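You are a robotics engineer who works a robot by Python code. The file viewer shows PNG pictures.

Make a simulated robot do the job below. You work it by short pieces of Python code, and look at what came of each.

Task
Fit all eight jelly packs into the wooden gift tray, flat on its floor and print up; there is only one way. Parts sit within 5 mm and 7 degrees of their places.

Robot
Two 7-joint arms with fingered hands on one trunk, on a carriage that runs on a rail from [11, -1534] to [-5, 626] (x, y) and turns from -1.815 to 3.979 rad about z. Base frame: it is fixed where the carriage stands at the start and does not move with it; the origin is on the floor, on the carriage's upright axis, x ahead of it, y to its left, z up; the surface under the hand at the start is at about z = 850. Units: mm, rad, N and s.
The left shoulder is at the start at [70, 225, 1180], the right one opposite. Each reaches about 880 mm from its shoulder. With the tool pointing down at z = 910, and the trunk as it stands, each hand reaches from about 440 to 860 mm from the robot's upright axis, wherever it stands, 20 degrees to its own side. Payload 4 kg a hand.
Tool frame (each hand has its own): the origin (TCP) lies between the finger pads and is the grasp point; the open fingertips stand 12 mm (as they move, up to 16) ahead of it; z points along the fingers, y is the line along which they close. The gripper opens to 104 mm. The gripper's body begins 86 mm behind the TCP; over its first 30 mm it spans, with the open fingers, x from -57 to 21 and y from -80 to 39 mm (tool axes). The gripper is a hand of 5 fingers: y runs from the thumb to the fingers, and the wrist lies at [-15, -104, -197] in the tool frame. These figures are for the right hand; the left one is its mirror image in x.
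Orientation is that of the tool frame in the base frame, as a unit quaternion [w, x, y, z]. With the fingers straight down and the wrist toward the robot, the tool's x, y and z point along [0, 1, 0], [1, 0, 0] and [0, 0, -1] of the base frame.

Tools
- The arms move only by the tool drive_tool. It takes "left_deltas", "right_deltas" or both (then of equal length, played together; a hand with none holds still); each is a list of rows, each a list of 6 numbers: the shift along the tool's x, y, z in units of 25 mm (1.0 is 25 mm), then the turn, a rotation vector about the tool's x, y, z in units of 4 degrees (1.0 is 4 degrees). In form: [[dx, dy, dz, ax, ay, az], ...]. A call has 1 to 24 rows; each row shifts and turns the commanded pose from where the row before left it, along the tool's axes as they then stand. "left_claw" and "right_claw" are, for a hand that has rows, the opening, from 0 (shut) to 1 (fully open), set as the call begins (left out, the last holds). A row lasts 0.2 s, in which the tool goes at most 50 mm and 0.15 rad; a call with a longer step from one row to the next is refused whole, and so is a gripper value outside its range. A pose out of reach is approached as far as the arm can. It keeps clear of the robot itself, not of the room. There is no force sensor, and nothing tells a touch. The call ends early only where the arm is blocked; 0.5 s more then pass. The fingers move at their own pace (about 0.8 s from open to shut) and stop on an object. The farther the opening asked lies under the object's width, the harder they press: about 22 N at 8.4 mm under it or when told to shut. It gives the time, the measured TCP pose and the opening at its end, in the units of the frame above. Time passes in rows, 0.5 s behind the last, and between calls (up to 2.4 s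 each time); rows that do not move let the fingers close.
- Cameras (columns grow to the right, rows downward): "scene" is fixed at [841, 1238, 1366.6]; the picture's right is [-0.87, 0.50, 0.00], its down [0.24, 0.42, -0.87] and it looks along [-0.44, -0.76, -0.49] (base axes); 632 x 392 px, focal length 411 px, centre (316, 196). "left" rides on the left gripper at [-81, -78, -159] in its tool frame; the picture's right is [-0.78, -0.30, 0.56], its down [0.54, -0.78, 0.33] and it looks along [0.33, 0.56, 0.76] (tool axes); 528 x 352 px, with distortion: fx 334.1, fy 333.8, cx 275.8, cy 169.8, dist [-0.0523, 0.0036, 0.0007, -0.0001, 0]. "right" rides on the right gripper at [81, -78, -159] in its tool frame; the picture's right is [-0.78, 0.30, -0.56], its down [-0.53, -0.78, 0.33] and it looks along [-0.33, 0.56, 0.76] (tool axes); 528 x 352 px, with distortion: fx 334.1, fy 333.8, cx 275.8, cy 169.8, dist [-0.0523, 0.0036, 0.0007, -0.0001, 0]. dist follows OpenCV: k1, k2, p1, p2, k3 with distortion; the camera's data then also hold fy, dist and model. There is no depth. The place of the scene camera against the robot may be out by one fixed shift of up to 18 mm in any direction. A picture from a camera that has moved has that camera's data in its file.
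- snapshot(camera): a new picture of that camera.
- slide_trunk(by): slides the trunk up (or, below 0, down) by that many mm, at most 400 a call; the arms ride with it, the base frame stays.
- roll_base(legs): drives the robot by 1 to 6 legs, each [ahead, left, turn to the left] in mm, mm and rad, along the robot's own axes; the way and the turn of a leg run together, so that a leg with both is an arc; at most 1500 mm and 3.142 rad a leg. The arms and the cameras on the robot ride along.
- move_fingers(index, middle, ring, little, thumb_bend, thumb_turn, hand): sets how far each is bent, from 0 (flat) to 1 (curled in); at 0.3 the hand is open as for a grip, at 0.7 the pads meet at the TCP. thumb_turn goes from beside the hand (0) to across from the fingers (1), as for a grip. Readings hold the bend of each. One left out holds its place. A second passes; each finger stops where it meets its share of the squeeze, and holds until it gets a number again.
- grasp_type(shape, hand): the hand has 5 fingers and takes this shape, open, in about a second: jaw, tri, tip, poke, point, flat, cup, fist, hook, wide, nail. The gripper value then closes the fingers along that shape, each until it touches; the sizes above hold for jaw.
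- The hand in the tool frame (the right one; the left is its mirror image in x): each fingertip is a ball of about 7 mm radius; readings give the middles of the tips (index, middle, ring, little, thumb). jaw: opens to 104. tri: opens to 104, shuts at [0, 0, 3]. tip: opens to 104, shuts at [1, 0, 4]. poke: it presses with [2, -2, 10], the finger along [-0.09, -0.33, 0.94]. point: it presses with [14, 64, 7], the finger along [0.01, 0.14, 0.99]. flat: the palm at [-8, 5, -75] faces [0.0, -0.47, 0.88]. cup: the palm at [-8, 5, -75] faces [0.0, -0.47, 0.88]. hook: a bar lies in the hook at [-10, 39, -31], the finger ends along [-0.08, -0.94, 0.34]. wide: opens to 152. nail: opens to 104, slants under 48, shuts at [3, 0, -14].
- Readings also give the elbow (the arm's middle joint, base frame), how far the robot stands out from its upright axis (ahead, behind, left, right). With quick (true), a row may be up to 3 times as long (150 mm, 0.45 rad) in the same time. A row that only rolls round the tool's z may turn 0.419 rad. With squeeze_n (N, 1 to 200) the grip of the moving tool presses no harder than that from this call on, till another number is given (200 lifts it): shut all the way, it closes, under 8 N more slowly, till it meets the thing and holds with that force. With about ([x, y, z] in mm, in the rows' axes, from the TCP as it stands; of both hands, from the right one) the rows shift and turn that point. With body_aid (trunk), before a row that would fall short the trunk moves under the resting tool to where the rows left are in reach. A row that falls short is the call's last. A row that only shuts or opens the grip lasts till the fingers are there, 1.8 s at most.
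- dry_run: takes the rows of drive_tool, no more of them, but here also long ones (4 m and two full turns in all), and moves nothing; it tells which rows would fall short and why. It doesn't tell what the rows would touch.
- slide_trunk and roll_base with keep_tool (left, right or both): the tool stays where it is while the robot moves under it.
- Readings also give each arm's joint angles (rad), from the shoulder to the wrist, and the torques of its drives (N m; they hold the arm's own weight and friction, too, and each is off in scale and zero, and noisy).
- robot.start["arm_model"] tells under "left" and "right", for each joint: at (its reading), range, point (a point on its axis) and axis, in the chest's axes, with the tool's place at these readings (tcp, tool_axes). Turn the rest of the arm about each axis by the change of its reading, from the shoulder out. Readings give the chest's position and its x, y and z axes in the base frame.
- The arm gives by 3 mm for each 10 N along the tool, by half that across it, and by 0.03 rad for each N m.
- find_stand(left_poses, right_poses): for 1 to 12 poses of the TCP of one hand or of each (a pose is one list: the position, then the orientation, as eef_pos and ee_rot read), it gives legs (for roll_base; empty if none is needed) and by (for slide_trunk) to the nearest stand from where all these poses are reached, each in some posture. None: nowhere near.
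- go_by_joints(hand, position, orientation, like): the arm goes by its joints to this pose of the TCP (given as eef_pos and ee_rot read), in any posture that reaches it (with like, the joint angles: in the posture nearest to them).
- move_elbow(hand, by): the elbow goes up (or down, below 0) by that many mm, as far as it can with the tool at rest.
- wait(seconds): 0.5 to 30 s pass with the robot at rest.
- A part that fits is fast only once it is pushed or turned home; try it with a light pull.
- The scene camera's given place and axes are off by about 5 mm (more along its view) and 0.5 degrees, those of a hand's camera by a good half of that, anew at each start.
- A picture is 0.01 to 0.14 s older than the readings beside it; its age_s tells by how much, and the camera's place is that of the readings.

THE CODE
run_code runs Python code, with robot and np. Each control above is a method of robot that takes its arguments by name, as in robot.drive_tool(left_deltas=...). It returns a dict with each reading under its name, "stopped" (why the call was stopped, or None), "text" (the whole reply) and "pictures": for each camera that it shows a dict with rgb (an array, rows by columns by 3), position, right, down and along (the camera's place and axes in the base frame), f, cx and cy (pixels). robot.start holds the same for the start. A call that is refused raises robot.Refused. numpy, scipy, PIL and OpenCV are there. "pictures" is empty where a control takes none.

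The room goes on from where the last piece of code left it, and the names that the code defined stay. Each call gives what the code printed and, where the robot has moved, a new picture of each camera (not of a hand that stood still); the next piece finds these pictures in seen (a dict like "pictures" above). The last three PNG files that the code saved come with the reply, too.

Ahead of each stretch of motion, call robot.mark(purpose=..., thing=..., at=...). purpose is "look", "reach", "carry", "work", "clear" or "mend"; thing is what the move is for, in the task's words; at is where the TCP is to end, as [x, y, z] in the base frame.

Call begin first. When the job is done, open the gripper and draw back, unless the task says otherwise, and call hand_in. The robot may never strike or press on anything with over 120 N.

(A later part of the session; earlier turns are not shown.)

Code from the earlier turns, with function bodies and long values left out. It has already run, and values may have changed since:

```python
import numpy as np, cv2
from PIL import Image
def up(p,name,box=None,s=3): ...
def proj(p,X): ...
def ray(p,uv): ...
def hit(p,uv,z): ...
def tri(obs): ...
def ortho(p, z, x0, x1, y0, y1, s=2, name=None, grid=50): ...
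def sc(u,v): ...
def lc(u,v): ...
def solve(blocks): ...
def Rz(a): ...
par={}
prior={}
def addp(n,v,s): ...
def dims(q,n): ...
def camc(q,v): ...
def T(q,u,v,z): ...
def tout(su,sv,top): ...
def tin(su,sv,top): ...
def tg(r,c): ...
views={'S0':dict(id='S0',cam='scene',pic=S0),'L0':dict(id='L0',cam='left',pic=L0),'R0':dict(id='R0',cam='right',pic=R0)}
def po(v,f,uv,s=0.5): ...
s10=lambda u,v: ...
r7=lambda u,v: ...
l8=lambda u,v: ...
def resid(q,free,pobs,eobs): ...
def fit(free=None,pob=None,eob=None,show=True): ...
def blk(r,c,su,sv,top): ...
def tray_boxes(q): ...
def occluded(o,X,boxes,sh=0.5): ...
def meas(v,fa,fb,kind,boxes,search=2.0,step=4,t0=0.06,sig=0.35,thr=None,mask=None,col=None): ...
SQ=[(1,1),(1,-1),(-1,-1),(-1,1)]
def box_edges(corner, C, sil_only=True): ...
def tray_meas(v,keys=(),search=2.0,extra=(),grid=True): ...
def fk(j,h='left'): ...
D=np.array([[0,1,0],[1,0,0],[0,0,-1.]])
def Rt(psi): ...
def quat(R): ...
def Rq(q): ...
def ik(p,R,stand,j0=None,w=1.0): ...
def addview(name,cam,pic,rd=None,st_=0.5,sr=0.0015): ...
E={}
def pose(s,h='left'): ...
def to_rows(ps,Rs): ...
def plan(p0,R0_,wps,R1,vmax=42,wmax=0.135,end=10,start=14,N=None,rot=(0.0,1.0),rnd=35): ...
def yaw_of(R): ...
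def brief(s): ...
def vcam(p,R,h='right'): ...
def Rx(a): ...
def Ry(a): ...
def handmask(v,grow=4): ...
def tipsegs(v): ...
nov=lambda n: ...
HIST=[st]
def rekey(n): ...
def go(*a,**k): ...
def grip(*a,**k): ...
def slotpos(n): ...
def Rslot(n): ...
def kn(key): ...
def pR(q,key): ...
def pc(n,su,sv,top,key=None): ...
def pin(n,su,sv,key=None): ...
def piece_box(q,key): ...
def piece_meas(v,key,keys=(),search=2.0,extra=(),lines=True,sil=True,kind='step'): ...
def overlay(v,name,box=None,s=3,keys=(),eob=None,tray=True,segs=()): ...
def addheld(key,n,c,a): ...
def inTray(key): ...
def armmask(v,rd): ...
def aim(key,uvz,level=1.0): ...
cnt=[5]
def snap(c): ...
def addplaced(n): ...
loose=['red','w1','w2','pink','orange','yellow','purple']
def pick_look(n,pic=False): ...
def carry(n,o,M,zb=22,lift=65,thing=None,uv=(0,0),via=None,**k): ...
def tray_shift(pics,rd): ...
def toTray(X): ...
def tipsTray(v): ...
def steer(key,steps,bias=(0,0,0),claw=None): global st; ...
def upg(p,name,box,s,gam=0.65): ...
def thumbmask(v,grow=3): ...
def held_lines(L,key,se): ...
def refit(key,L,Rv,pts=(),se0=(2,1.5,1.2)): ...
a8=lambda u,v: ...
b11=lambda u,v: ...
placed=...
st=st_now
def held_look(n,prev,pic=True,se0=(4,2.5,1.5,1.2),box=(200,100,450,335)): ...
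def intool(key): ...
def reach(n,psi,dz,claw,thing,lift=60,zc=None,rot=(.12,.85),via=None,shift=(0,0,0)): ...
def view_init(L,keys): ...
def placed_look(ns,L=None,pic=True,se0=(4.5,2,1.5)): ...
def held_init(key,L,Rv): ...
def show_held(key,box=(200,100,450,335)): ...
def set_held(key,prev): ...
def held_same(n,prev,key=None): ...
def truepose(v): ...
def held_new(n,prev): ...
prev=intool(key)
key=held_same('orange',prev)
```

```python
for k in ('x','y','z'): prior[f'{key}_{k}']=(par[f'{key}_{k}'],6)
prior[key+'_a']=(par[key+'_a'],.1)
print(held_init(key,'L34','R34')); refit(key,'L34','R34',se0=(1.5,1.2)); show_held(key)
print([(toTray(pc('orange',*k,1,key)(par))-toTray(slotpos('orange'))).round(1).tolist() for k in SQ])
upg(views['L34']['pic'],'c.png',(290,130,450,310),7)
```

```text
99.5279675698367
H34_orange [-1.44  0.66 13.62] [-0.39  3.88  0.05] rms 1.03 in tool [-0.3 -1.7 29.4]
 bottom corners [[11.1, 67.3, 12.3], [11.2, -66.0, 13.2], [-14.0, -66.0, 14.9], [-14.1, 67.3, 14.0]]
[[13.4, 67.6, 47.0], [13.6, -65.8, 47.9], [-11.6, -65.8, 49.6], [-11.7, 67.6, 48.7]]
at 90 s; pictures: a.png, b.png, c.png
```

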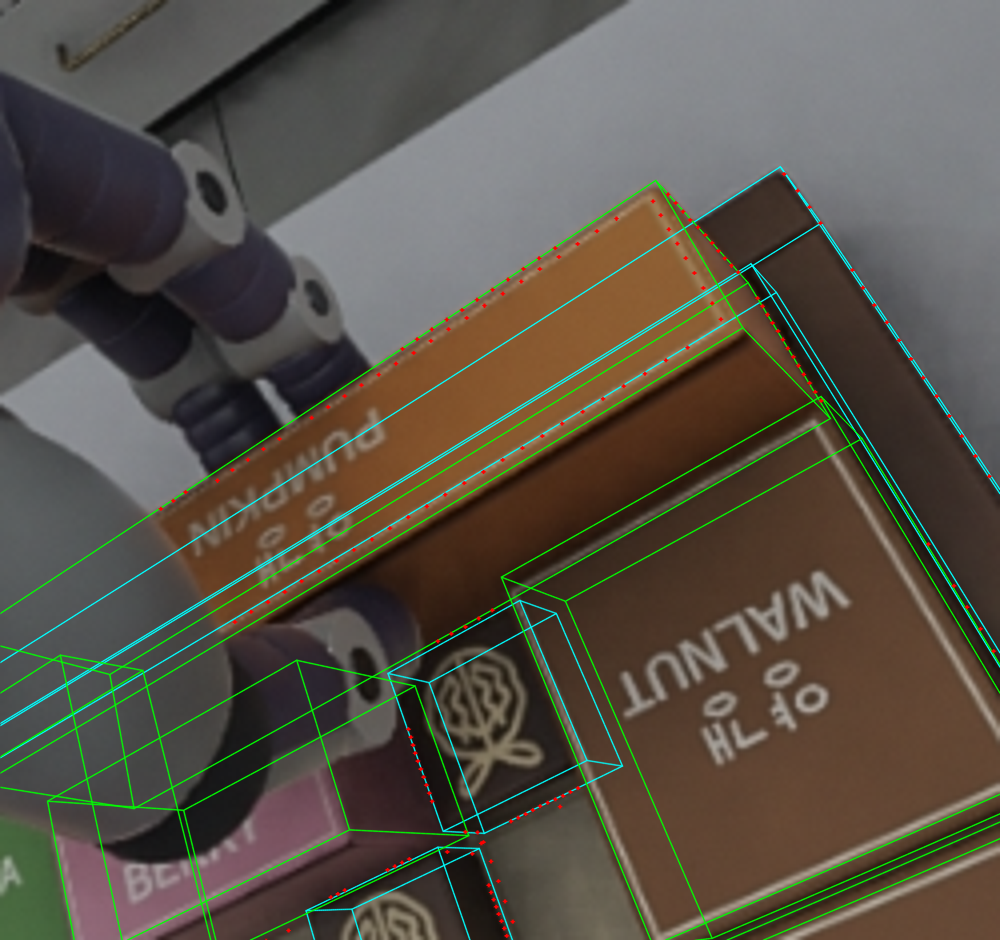

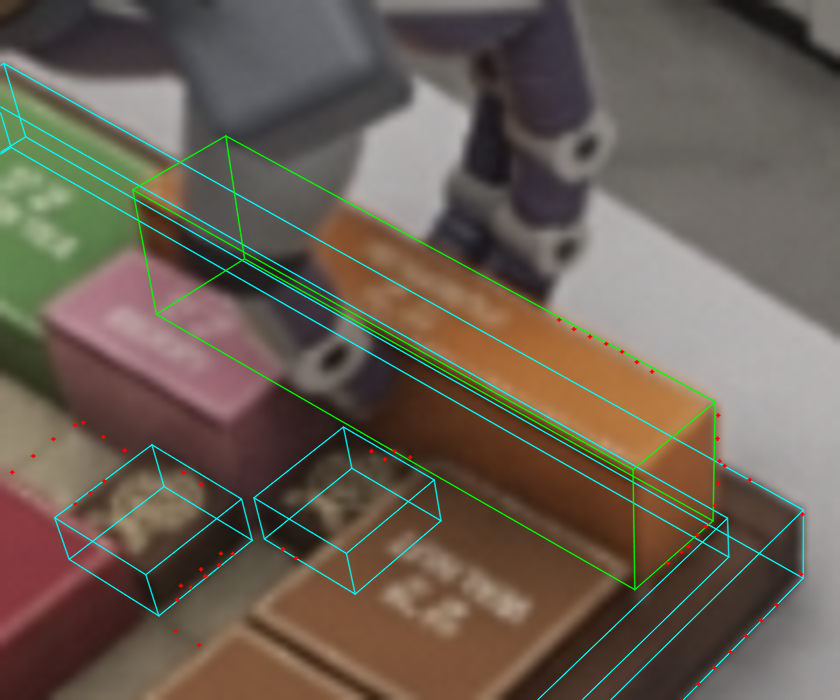

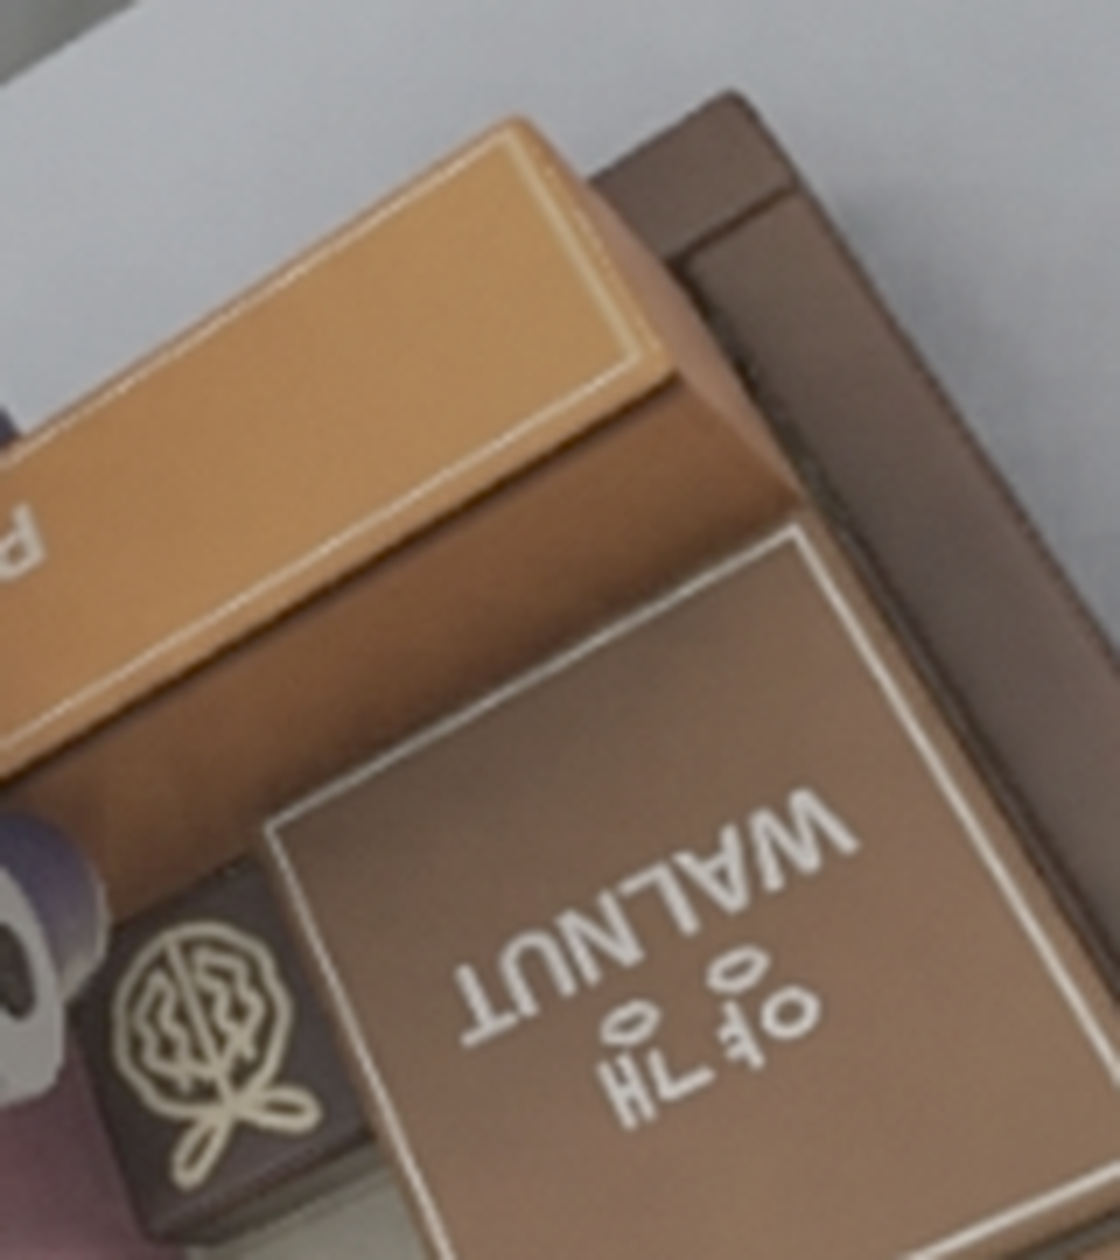

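```python
def nudge(ds,rots=None):
    """rows as shifts (u,v,z) in the tray's axes, added to the command"""
    global st
    p,R=pose(st); Rt_=Rz(par['tyaw']); rows=[]
    for i,d in enumerate(ds):
        w=np.zeros(3) if rots is None else np.array(rots[i],float)
        rows.append(list(np.r_[R.T@Rt_@np.array(d,float)/25,R.T@Rt_@w/4]))
    st=robot.drive_tool(left_deltas=rows); HIST.append(st); brief(st)
robot.mark(purpose='mend',thing='orange pumpkin jelly pack',at=list(slotpos('orange')+[0,0,30]))
prev2=intool(key)
nudge([(0,0,4.5),(0.3,0,2.6),(0.7,0,0.3)])
key=held_new('orange',prev2)
```

```text
t 91.4 stop None pos [700.3 300.7 907.2] yaw 4.87 tilt [0.7  0.76] gap 22.4 
 tips [[-9.4, 18.5, 3.9], [9.5, 18.4, 3.8], [25.0, -4.9, -66.1], [37.3, -6.1, -70.8], [0.6, -18.5, 1.8]] 
 j [1.232, 0.049, -1.215, 1.079, 0.541, -1.358, 1.051] elbow [391.3, 552.0, 1074.7] tq [21.15, -0.65, 5.28, 4.39, -0.83, 0.71, 0.13] chest [-2.2, 329.0, 1179.5]
score 98.6
H35_orange [-0.96 -0.38 15.11] [0.27 1.67 0.62] rms 1.12 in tool [-0.1 -1.8 29.8]
 bottom corners [[10.9, 66.4, 15.1], [12.4, -66.9, 14.4], [-12.9, -67.2, 15.2], [-14.3, 66.1, 15.8]]
at 91 s; pictures: scene, a.png, b.png
```

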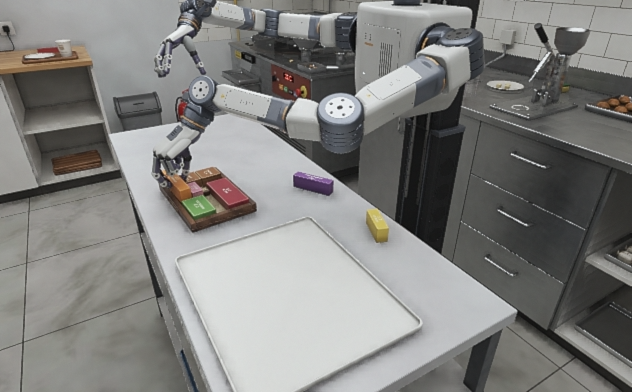

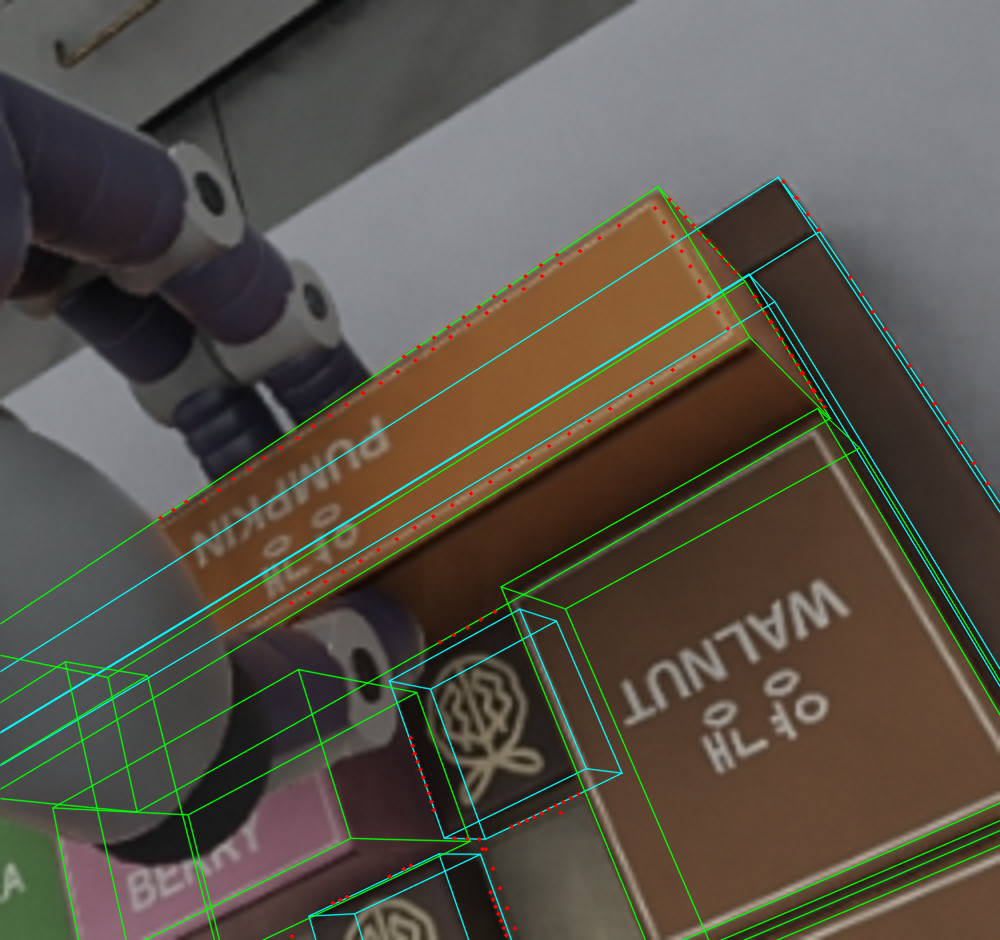

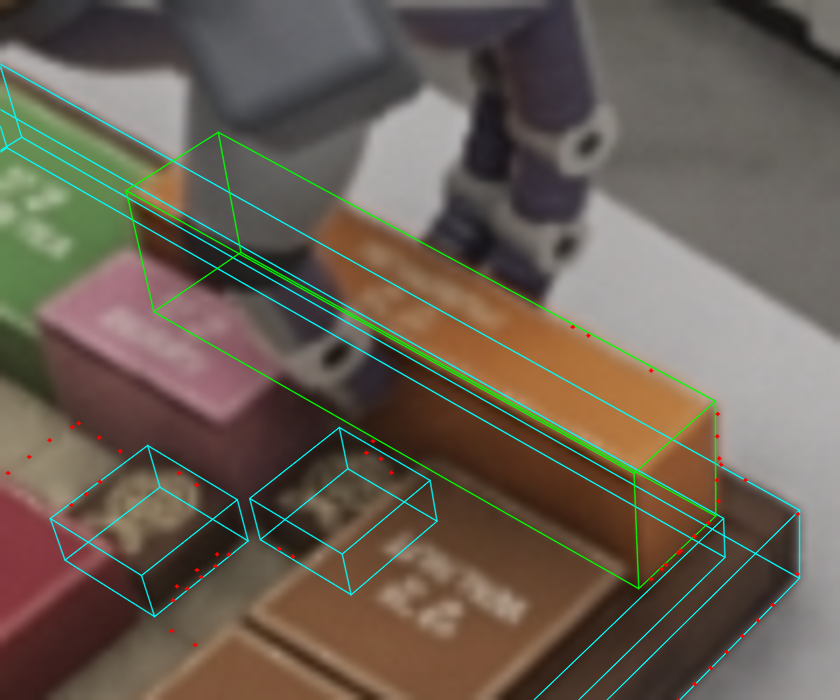

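```python
def lines_only(L,k,se,keys):
    return piece_meas(L,k,keys,search=se,sil=False)
def full_refit(key,L,Rv,movable=()):
    keys=placed+[key]
    free=[m for m in par if m.startswith((L+'_',Rv+'_',key+'_')+tuple(k+'_' for k in movable))]
    for se in (3,2,1.5):
        et=[e for e in tray_meas(L,keys,search=min(se,2)) if e[6]<0.5 or len(e[3])>9 and np.linalg.norm(e[1](par)-e[2](par))>40]
        et+=[e for e in tray_meas(Rv,keys,search=1.5) if np.linalg.norm(e[1](par)-e[2](par))>40]
        eo=et+sum([lines_only(L,k,se if k in movable else 1.5,keys) for k in placed],[])+held_lines(L,key,1.5)+piece_meas(L,key,keys,search=1.0,lines=False)+piece_meas(Rv,key,keys,search=1.0,lines=False)
        r=fit(free=free,pob=[],eob=eo,show=False)
    E[L]=[e for e in eo if e[0]==L];E[Rv]=[e for e in eo if e[0]==Rv]
    d,rv=inTray(key); print(key,d.round(2),rv.round(2),'rms %.2f'%np.sqrt(np.mean(r.fun**2)),'in tool',intool(key)[0].round(1))
    print(' bottom corners',[(toTray(pc(kn(key),*k,0,key)(par))-toTray(slotpos(kn(key)))).round(1).tolist() for k in SQ])
    for k in movable: d,rv=inTray(k); print(' ',k,d[:2].round(2),rv[2].round(2))
full_refit(key,'L35','R35',['w1P','pinkP','w2P'])
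overlay('L35','a.png',(140,120,528,352),3,keys=placed+[key])
overlay('R35','b.png',(0,80,230,280),5,keys=placed+[key])
```

```text
H35_orange [-0.82  0.08 14.31] [-0.02  1.75  0.44] rms 0.64 in tool [-0.1 -1.7 29.9]
 bottom corners [[11.3, 66.8, 13.9], [12.3, -66.5, 13.9], [-12.9, -66.7, 14.7], [-13.9, 66.6, 14.7]]
  w1P [-0.24  0.44] -0.0
  pinkP [-0.82  1.63] 0.42
  w2P [-0.83  0.31] -0.21
at 91 s; pictures: a.png, b.png
```

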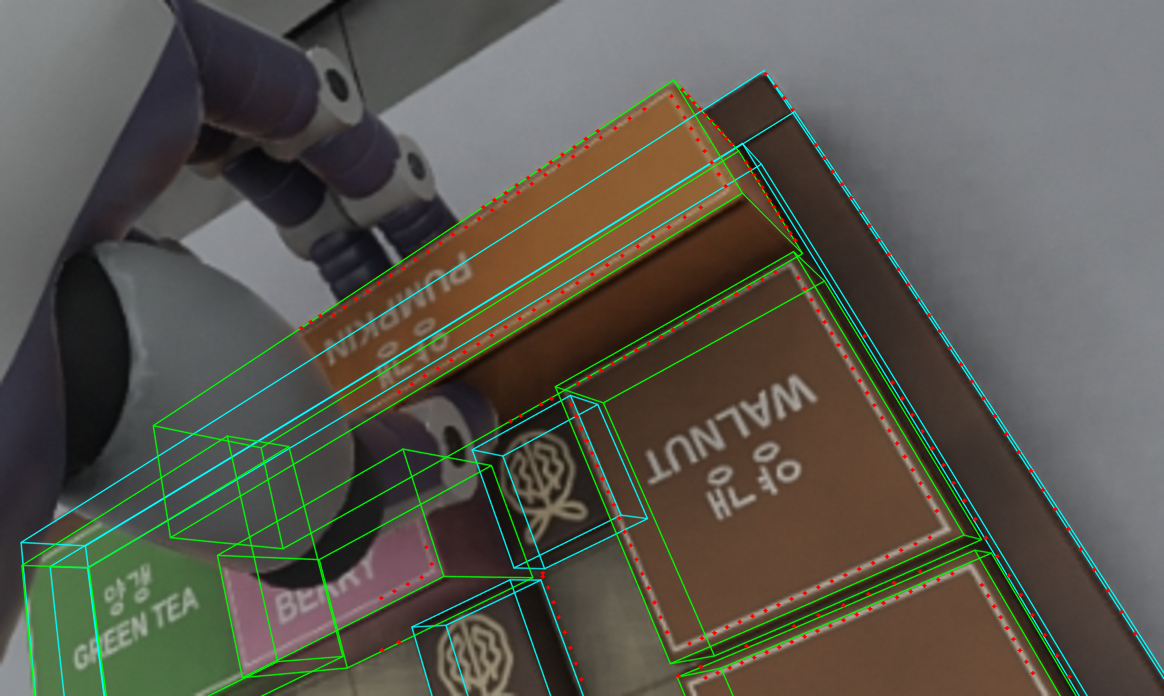

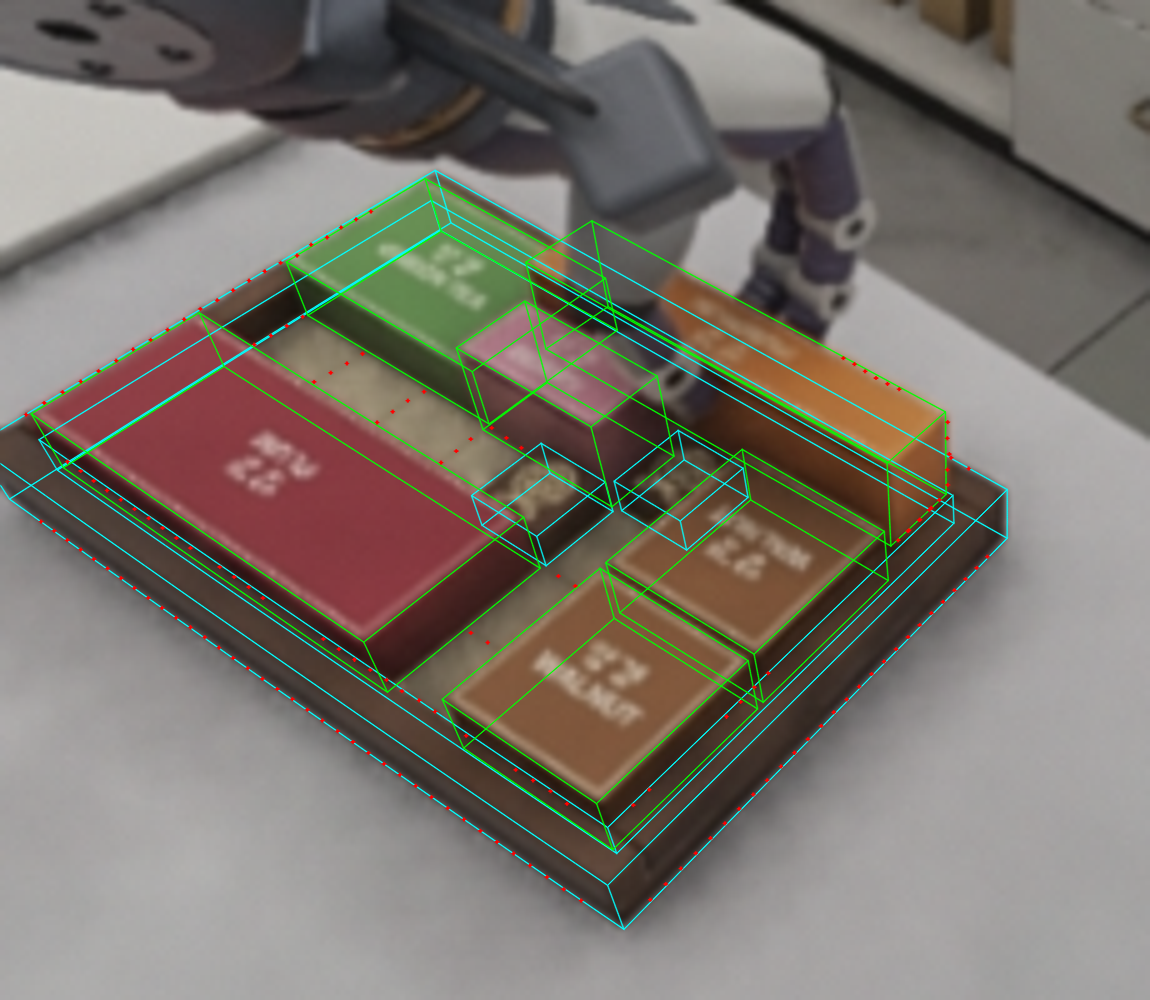

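```python
def patch(v,u0,u1,v0,v1,z,s=12,gam=.55):
    C=camc(par,views[v]); us=u1-np.arange(int((u1-u0)*s))/s; vs=v1-np.arange(int((v1-v0)*s))/s
    Ug,Vg=np.meshgrid(us,vs,indexing='ij'); X=T(par,0,0,par['hf'])+np.stack([Ug.ravel(),Vg.ravel(),np.full(Ug.size,z)],1)@Rz(par['tyaw']).T
    uv=(proj(C,X).reshape(Ug.shape+(2,))-.5).astype(np.float32); im=cv2.remap(C['rgb'],uv[...,0],uv[...,1],cv2.INTER_CUBIC)
    im=(255*(im/255.)**gam).astype(np.uint8)
    for k in range(6):
        r=int((u1-(2.5-k)*par['pitch'])*s)
        for c in range(0,im.shape[1],24): cv2.line(im,(c,r),(c+5,r),(0,255,255),1)
    for k in range(9):
        c=int((v1-(4-k)*par['pitch'])*s)
        for r in range(0,im.shape[0],24): cv2.line(im,(c,r),(c,r+5),(0,255,255),1)
    cv2.putText(im,v,(5,20),0,.7,(255,255,0),2); return im
Image.fromarray(np.vstack([np.hstack([patch(v,8,50,-60,-20,14) for v in ('L5','L11','L30')]),np.hstack([patch(v,8,50,-60,-20,14) for v in ('L33','L34','L35')])])).save('a.png')
Image.fromarray(np.hstack([patch(v,30,85,-125,-92,14) for v in ('L30','L33','L34','L35')])).save('b.png')
```

```text
at 91 s; pictures: a.png, b.png
```

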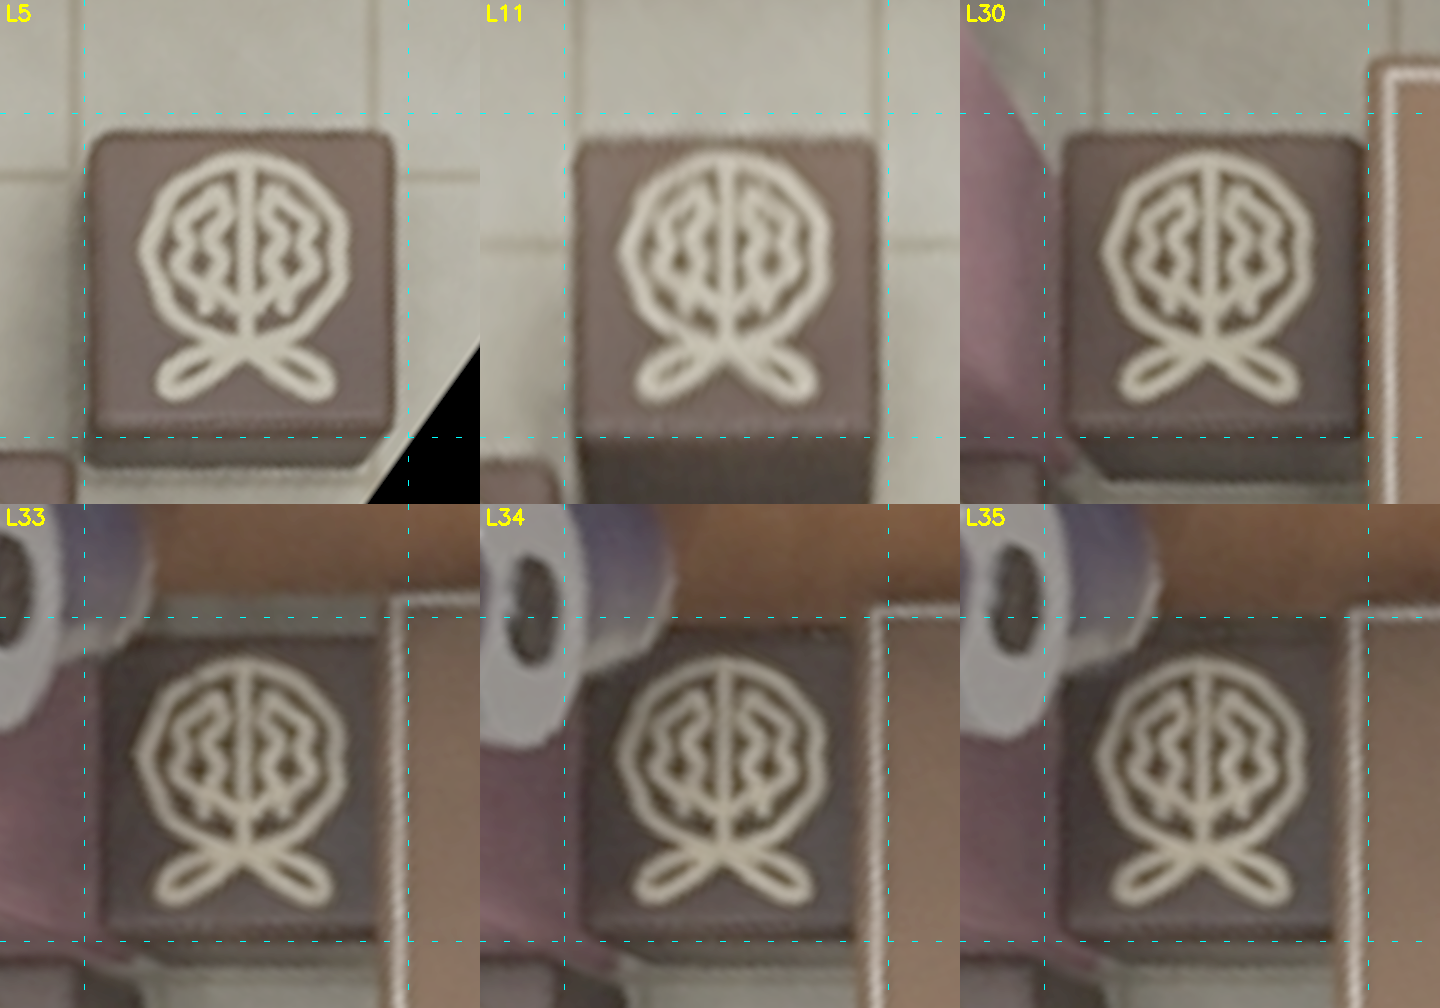

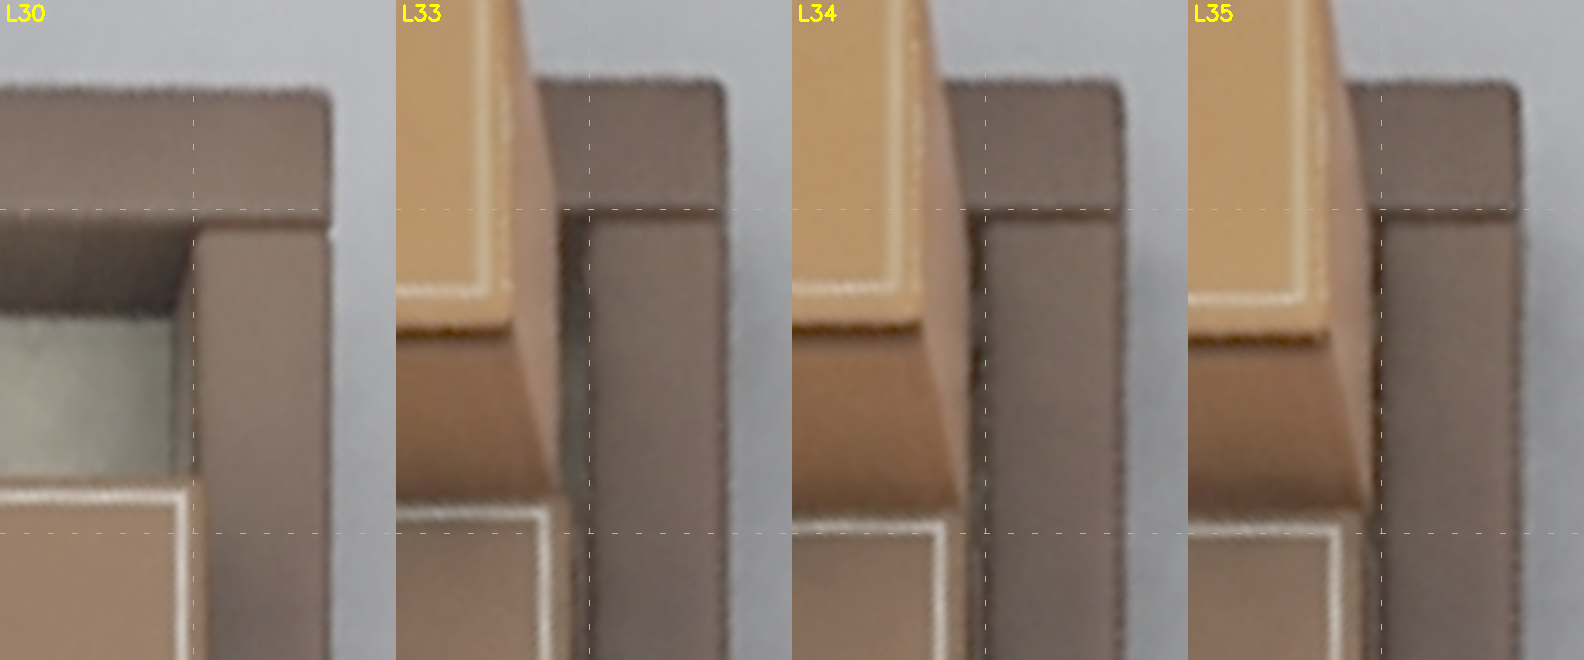

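```python
prev=intool(key)
nudge([(0.6,0.5,0.5),(0.45,0.4,0),(0,0,-1.5),(0,0,-1.5),(0,0,-1.8)],[(0,0,-.2),(0,0,-.2),(0,0,0),(0,0,0),(0,0,0)])
key=held_same('orange',prev)
```

```text
t 92.9 stop None pos [702.3 302.1 903.5] yaw 4.87 tilt [0.7  0.76] gap 21.7 
 tips [[-9.4, 18.5, 3.9], [9.5, 18.4, 3.8], [25.0, -4.9, -66.1], [37.3, -6.1, -70.8], [0.1, -17.1, 2.7]] 
 j [1.229, 0.049, -1.215, 1.073, 0.538, -1.349, 1.049] elbow [391.8, 553.1, 1072.1] tq [20.57, -0.84, 4.96, 3.78, -0.81, 0.67, 0.12] chest [-2.2, 329.0, 1179.5]
H36_orange [ 0.4   1.22 10.82] [-0.12  1.59  0.47] line residuals px [-0.97, -0.37, 1.25] tips [[74.3, -48.8, 37.0], [74.2, -29.9, 37.2], [38.7, -39.3, 37.8]]
at 93 s; pictures: scene, left, a.png, b.png
```

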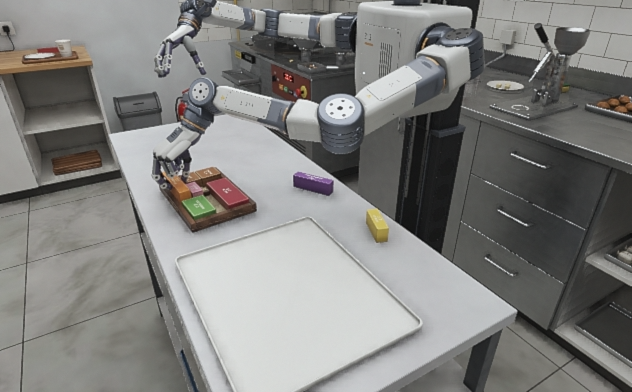

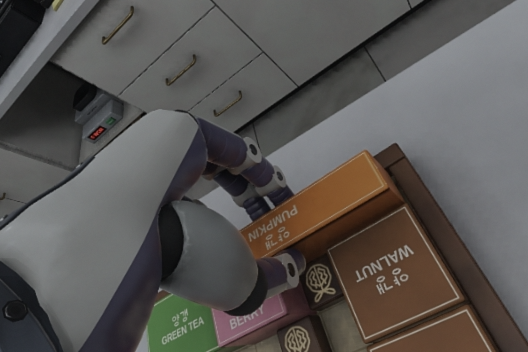

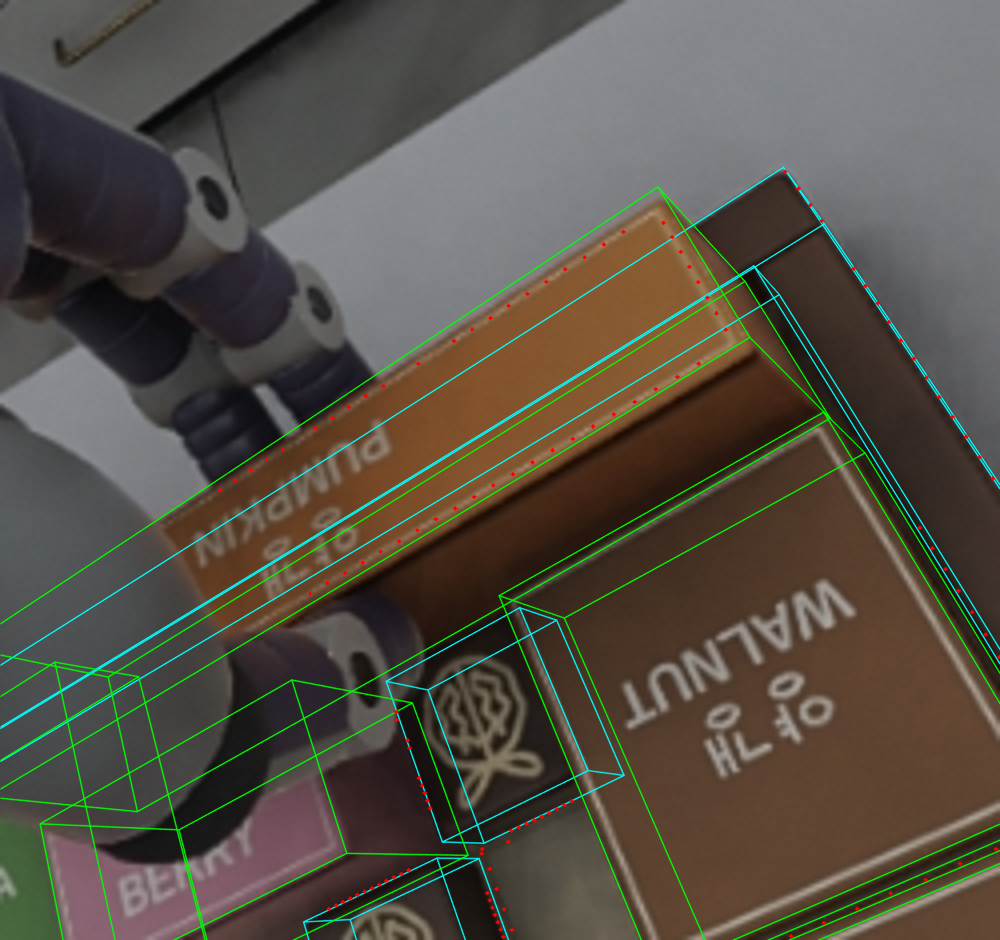

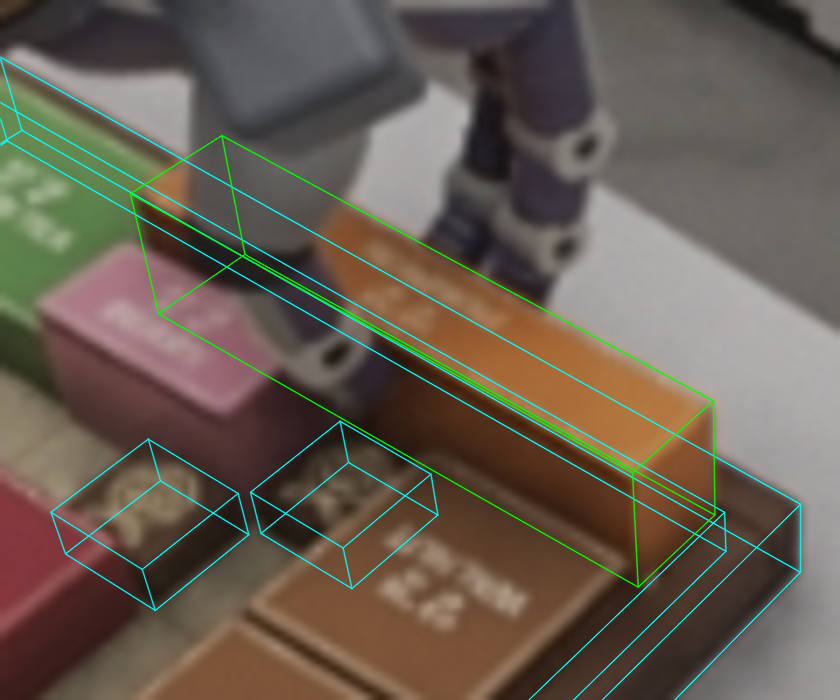

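```python
robot.mark(purpose='carry',thing='orange pumpkin jelly pack',at=list(slotpos('orange')+[0,0,30]))
nudge([(0,-0.2,-3),(0,-0.2,-3.5),(0,0,-2.5),(0,0,-1.2)],[(0,-.3,0),(0,-.3,0),(0,0,0),(0,0,0)])
robot.mark(purpose='clear',thing='orange pumpkin jelly pack',at=list(slotpos('orange')+[0,0,90]))
grip(35/104)
placed_look(['orange','w1','w2','pink'],se0=(3,2,1.5))
overlay(f'L{cnt[0]}','a.png',(140,100,528,352),3,keys=placed)
```

```text
t 94.3 stop None pos [702.7 301.7 893.3] yaw 4.87 tilt [1.26 0.87] gap 21.9 
 tips [[-8.8, 17.4, 3.2], [7.4, 17.3, 2.5], [25.0, -4.9, -66.1], [37.3, -6.1, -70.8], [0.1, -17.1, 2.7]] 
 j [1.211, 0.049, -1.225, 1.073, 0.515, -1.332, 1.063] elbow [389.6, 551.6, 1067.5] tq [20.71, -0.53, 5.17, 4.4, -0.83, 0.65, 0.15] chest [-2.4, 329.1, 1179.5]
t 95.6 stop None pos [702.9 301.8 893.5] yaw 4.87 tilt [1.26 0.87] gap 35.3 
 tips [[-9.2, 24.4, 4.3], [9.0, 23.6, 3.3], [25.5, -6.6, -57.0], [37.1, -8.0, -64.2], [0.1, -26.3, 3.1]] 
 j [1.211, 0.051, -1.225, 1.073, 0.515, -1.332, 1.063] elbow [389.6, 551.6, 1067.5] tq [20.19, -0.96, 4.85, 4.07, -0.57, 0.54, 0.1] chest [-2.3, 329.0, 1179.5]
orangeP [0.96 1.13] yaw 0.05
w1P [0.02 0.46] yaw 0.22
w2P [-0.54  0.21] yaw -0.13
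pinkP [0. 0.] yaw 0.0
L37 rms 0.65 view [-0.8  0.4  0.5] tips [[80.5, -48.8, 27.2], [79.6, -30.6, 28.4], [29.8, -39.5, 27.4]]
at 96 s; pictures: scene, left, a.png
```

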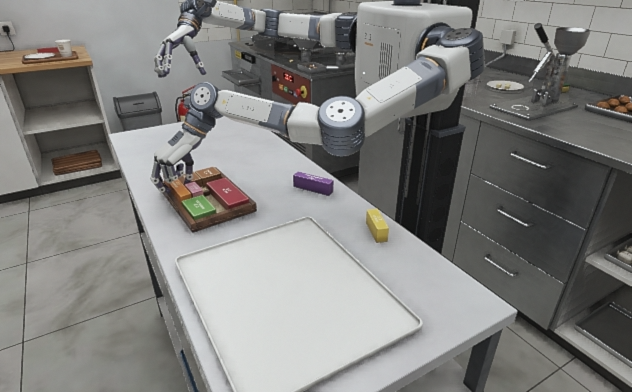

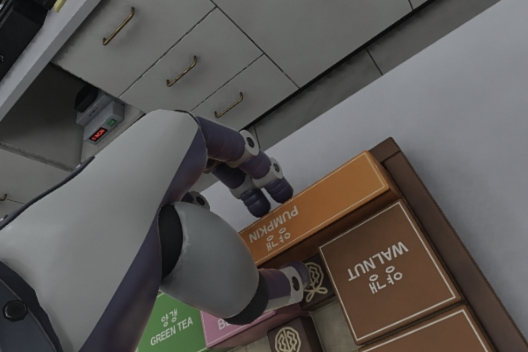

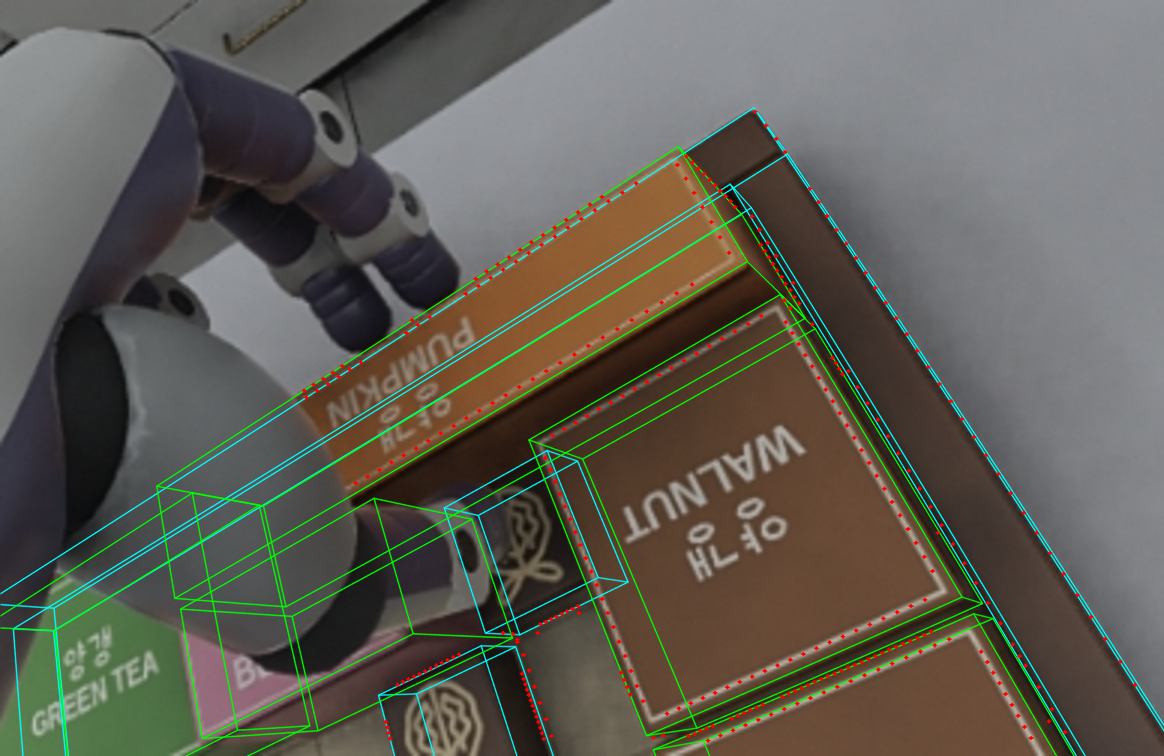

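```python
def test(seq):
    p,R=pose(st); ps=[p];Rs=[R]
    for q_,a,n in seq:
        p0,a0=ps[-1],yaw_of(Rs[-1])
        for t in np.linspace(0,1,n+1)[1:]: ps.append(p0+(np.array(q_,float)-p0)*t); Rs.append(Rt(a0+(a-a0)*t))
    print(robot.dry_run(left_deltas=to_rows(ps,Rs))['text'].split('\n')[0])
p,R=pose(st); gp=pc('purple',0,0,1)(par); gy=pc('yellow',0,0,1)(par); sp=slotpos('purple'); sy=slotpos('yellow'); print(gp,gy,sp,sy)
Z=lambda q_,z:[q_[0],q_[1],z]
test([(Z(p,950),4.7,1),(Z(gp,950),31.2,5),(gp,31.2,2),(Z(gp,960),31.2,1),(Z(sp,960),4.7,4),(Z(sp,896),4.7,1)])
test([(Z(p,950),4.7,1),(Z(gy,950),-19.5,5),(gy,-19.5,2),(Z(gy,960),-19.5,1),(Z(sy,960),-85.3,5),(Z(sy,896),-85.3,1)])
```

```text
[383.61589707 419.10176847 886.17625824] [358.84490761 658.76959684 886.17625824] [639.1775875  391.38396764 861.53686349] [620.00003436 294.89536673 861.53686349]
every row is in reach
every row is in reach
at 96 s; pictures: scene
```

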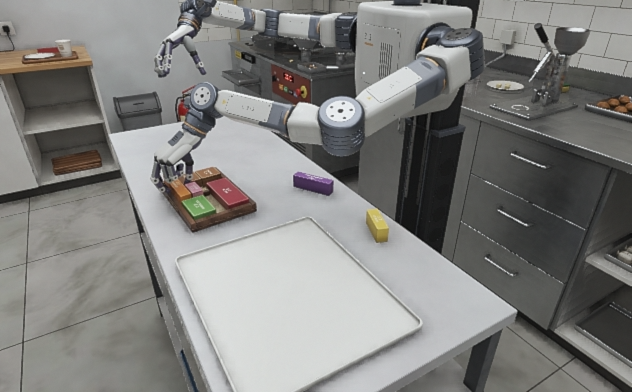

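```python
if reach('purple',np.degrees(par['purple_a']),-0.3,44,'purple yam jelly pack',lift=55):
    o,M,e=pick_look('purple',True)
    if e<1 and np.abs(o[:2]).max()<3.5 and 33.0<o[2]<35.2: grip(17/104,18)
```

```text
15 rows; aim [383.6 419.1 885.9] 31.21
t 99.1 stop None pos [383.9 418.7 884.8] yaw 31.18 tilt [-0.06 -0.1 ] gap 43.7 
 tips [[-8.5, 29.6, 3.4], [8.7, 29.3, 4.0], [24.9, -6.9, -56.0], [36.0, -8.2, -61.9], [-0.2, -30.0, 2.6]] 
 j [1.557, 0.405, -1.937, 2.334, 0.922, -1.84, 2.508] elbow [387.1, 672.6, 1167.2] tq [13.44, 0.35, 4.77, 1.81, -0.38, -0.47, 0.06] chest [-2.4, 329.0, 1180.0]
purple in tool [-1.2 -1.9 33.1] yaw diff 0.03 rms 0.26 135 view [-0.8 -0.7  1.4]
t 100.3 stop None pos [384.  418.9 884.6] yaw 31.18 tilt [-0.06 -0.1 ] gap 22.3 
 tips [[-8.5, 18.3, 4.6], [9.3, 18.5, 3.5], [25.4, -6.8, -61.2], [35.6, -6.9, -66.6], [0.2, -18.2, 2.5]] 
 j [1.557, 0.405, -1.937, 2.334, 0.92, -1.84, 2.508] elbow [387.1, 672.6, 1167.2] tq [13.86, 0.4, 5.01, 2.05, -0.4, -0.56, 0.12] chest [-2.3, 329.0, 1180.0]
at 100 s; pictures: scene, left, a.png
```

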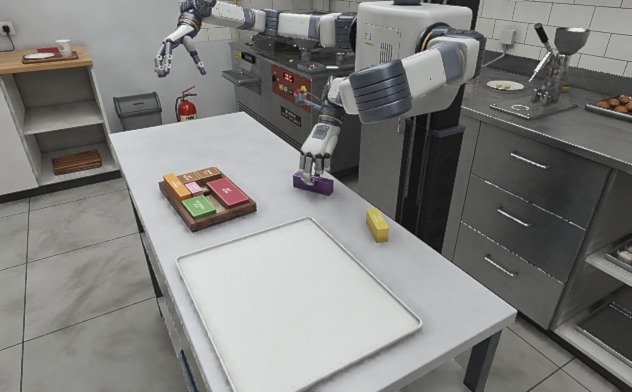

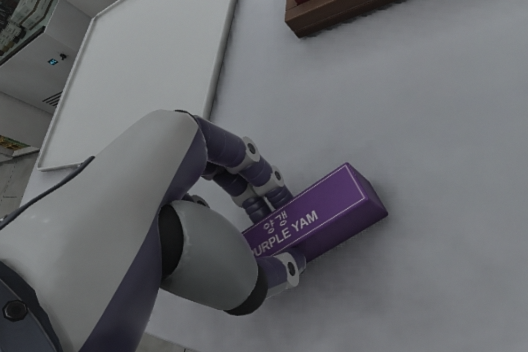

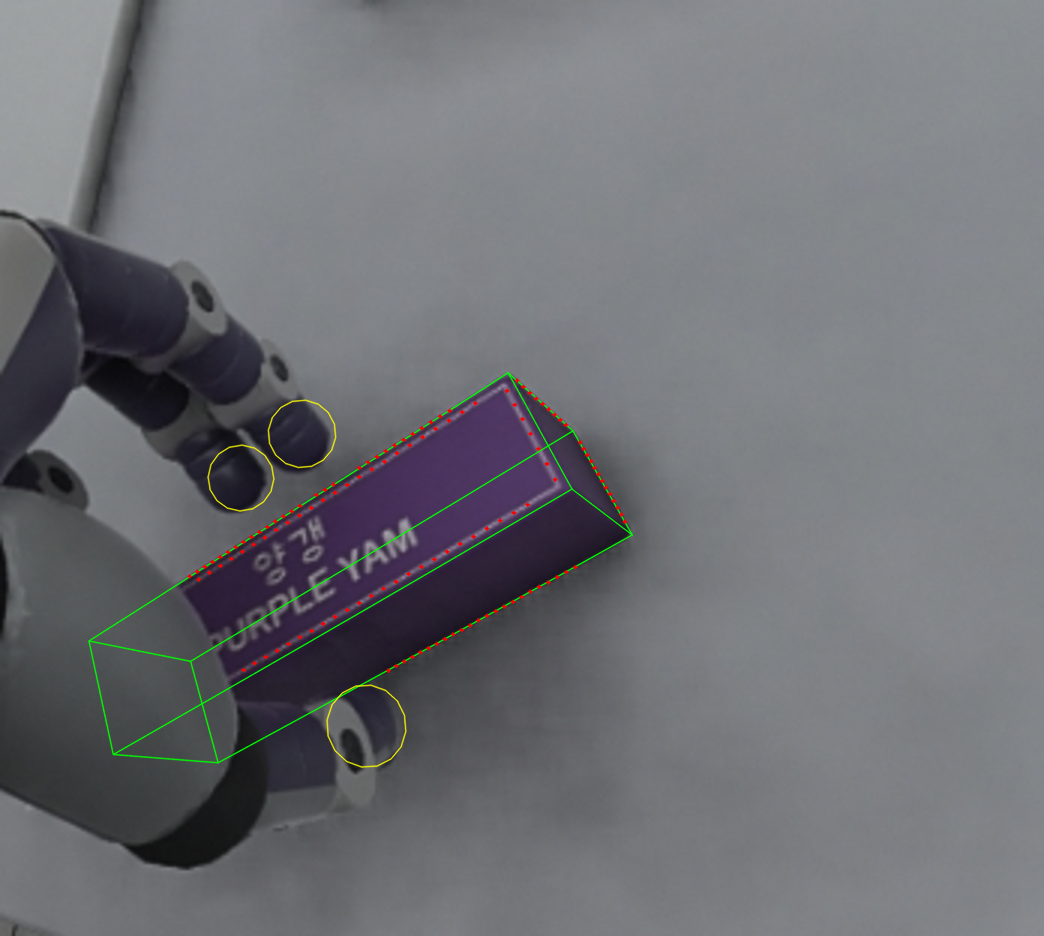

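```python
o=np.array([-1.2,-1.2,33.3]); prev=(o,D.T)
if carry('purple',o,M,zb=41,uv=(-1,0),thing='purple yam jelly pack'):
    loose.remove('purple'); key=held_new('purple',prev)
    i=cnt[0]; full_refit(key,f'L{i}',f'R{i}',['pinkP','redP','orangeP','w1P','w2P']); show_held(key)
```

```text
11 rows; aim [639.3 392.6 935.8] 4.70
t 102.9 stop None pos [637.8 393.  935.9] yaw 4.78 tilt [-0.07 -0.25] gap 21.9 
 tips [[-8.5, 18.3, 4.6], [8.8, 17.7, 2.4], [25.5, -3.2, -66.1], [37.5, -4.9, -70.6], [0.8, -17.9, 2.9]] 
 j [1.714, 0.408, -1.904, 1.585, 1.035, -1.138, 1.461] elbow [383.8, 670.8, 1215.6] tq [19.21, 1.0, 6.86, -0.24, -0.77, 0.36, 0.14] chest [-2.0, 329.9, 1178.7]
score 121.2
H39_purple [-1.9   0.32 41.29] [ 0.32  0.09 -0.64] rms 0.95 in tool [-0.9 -1.4 33. ]
 bottom corners [[11.3, 53.3, 41.6], [10.1, -53.0, 41.0], [-15.1, -52.7, 41.0], [-13.9, 53.6, 41.6]]
H39_purple [-1.79  0.22 41.26] [ 0.37 -0.05 -0.75] rms 0.68 in tool [-0.9 -1.5 32.8]
 bottom corners [[11.5, 53.2, 41.6], [10.1, -53.1, 40.9], [-15.1, -52.8, 40.9], [-13.7, 53.5, 41.6]]
  pinkP [-0.38 -0.81] -0.11
  redP [-0.28  0.31] 0.05
  orangeP [ 0.96 -0.53] -0.02
  w1P [ 0.12 -0.71] 0.23
  w2P [-0.45 -1.02] -0.01
at 103 s; pictures: scene, left, a.png, b.png
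```

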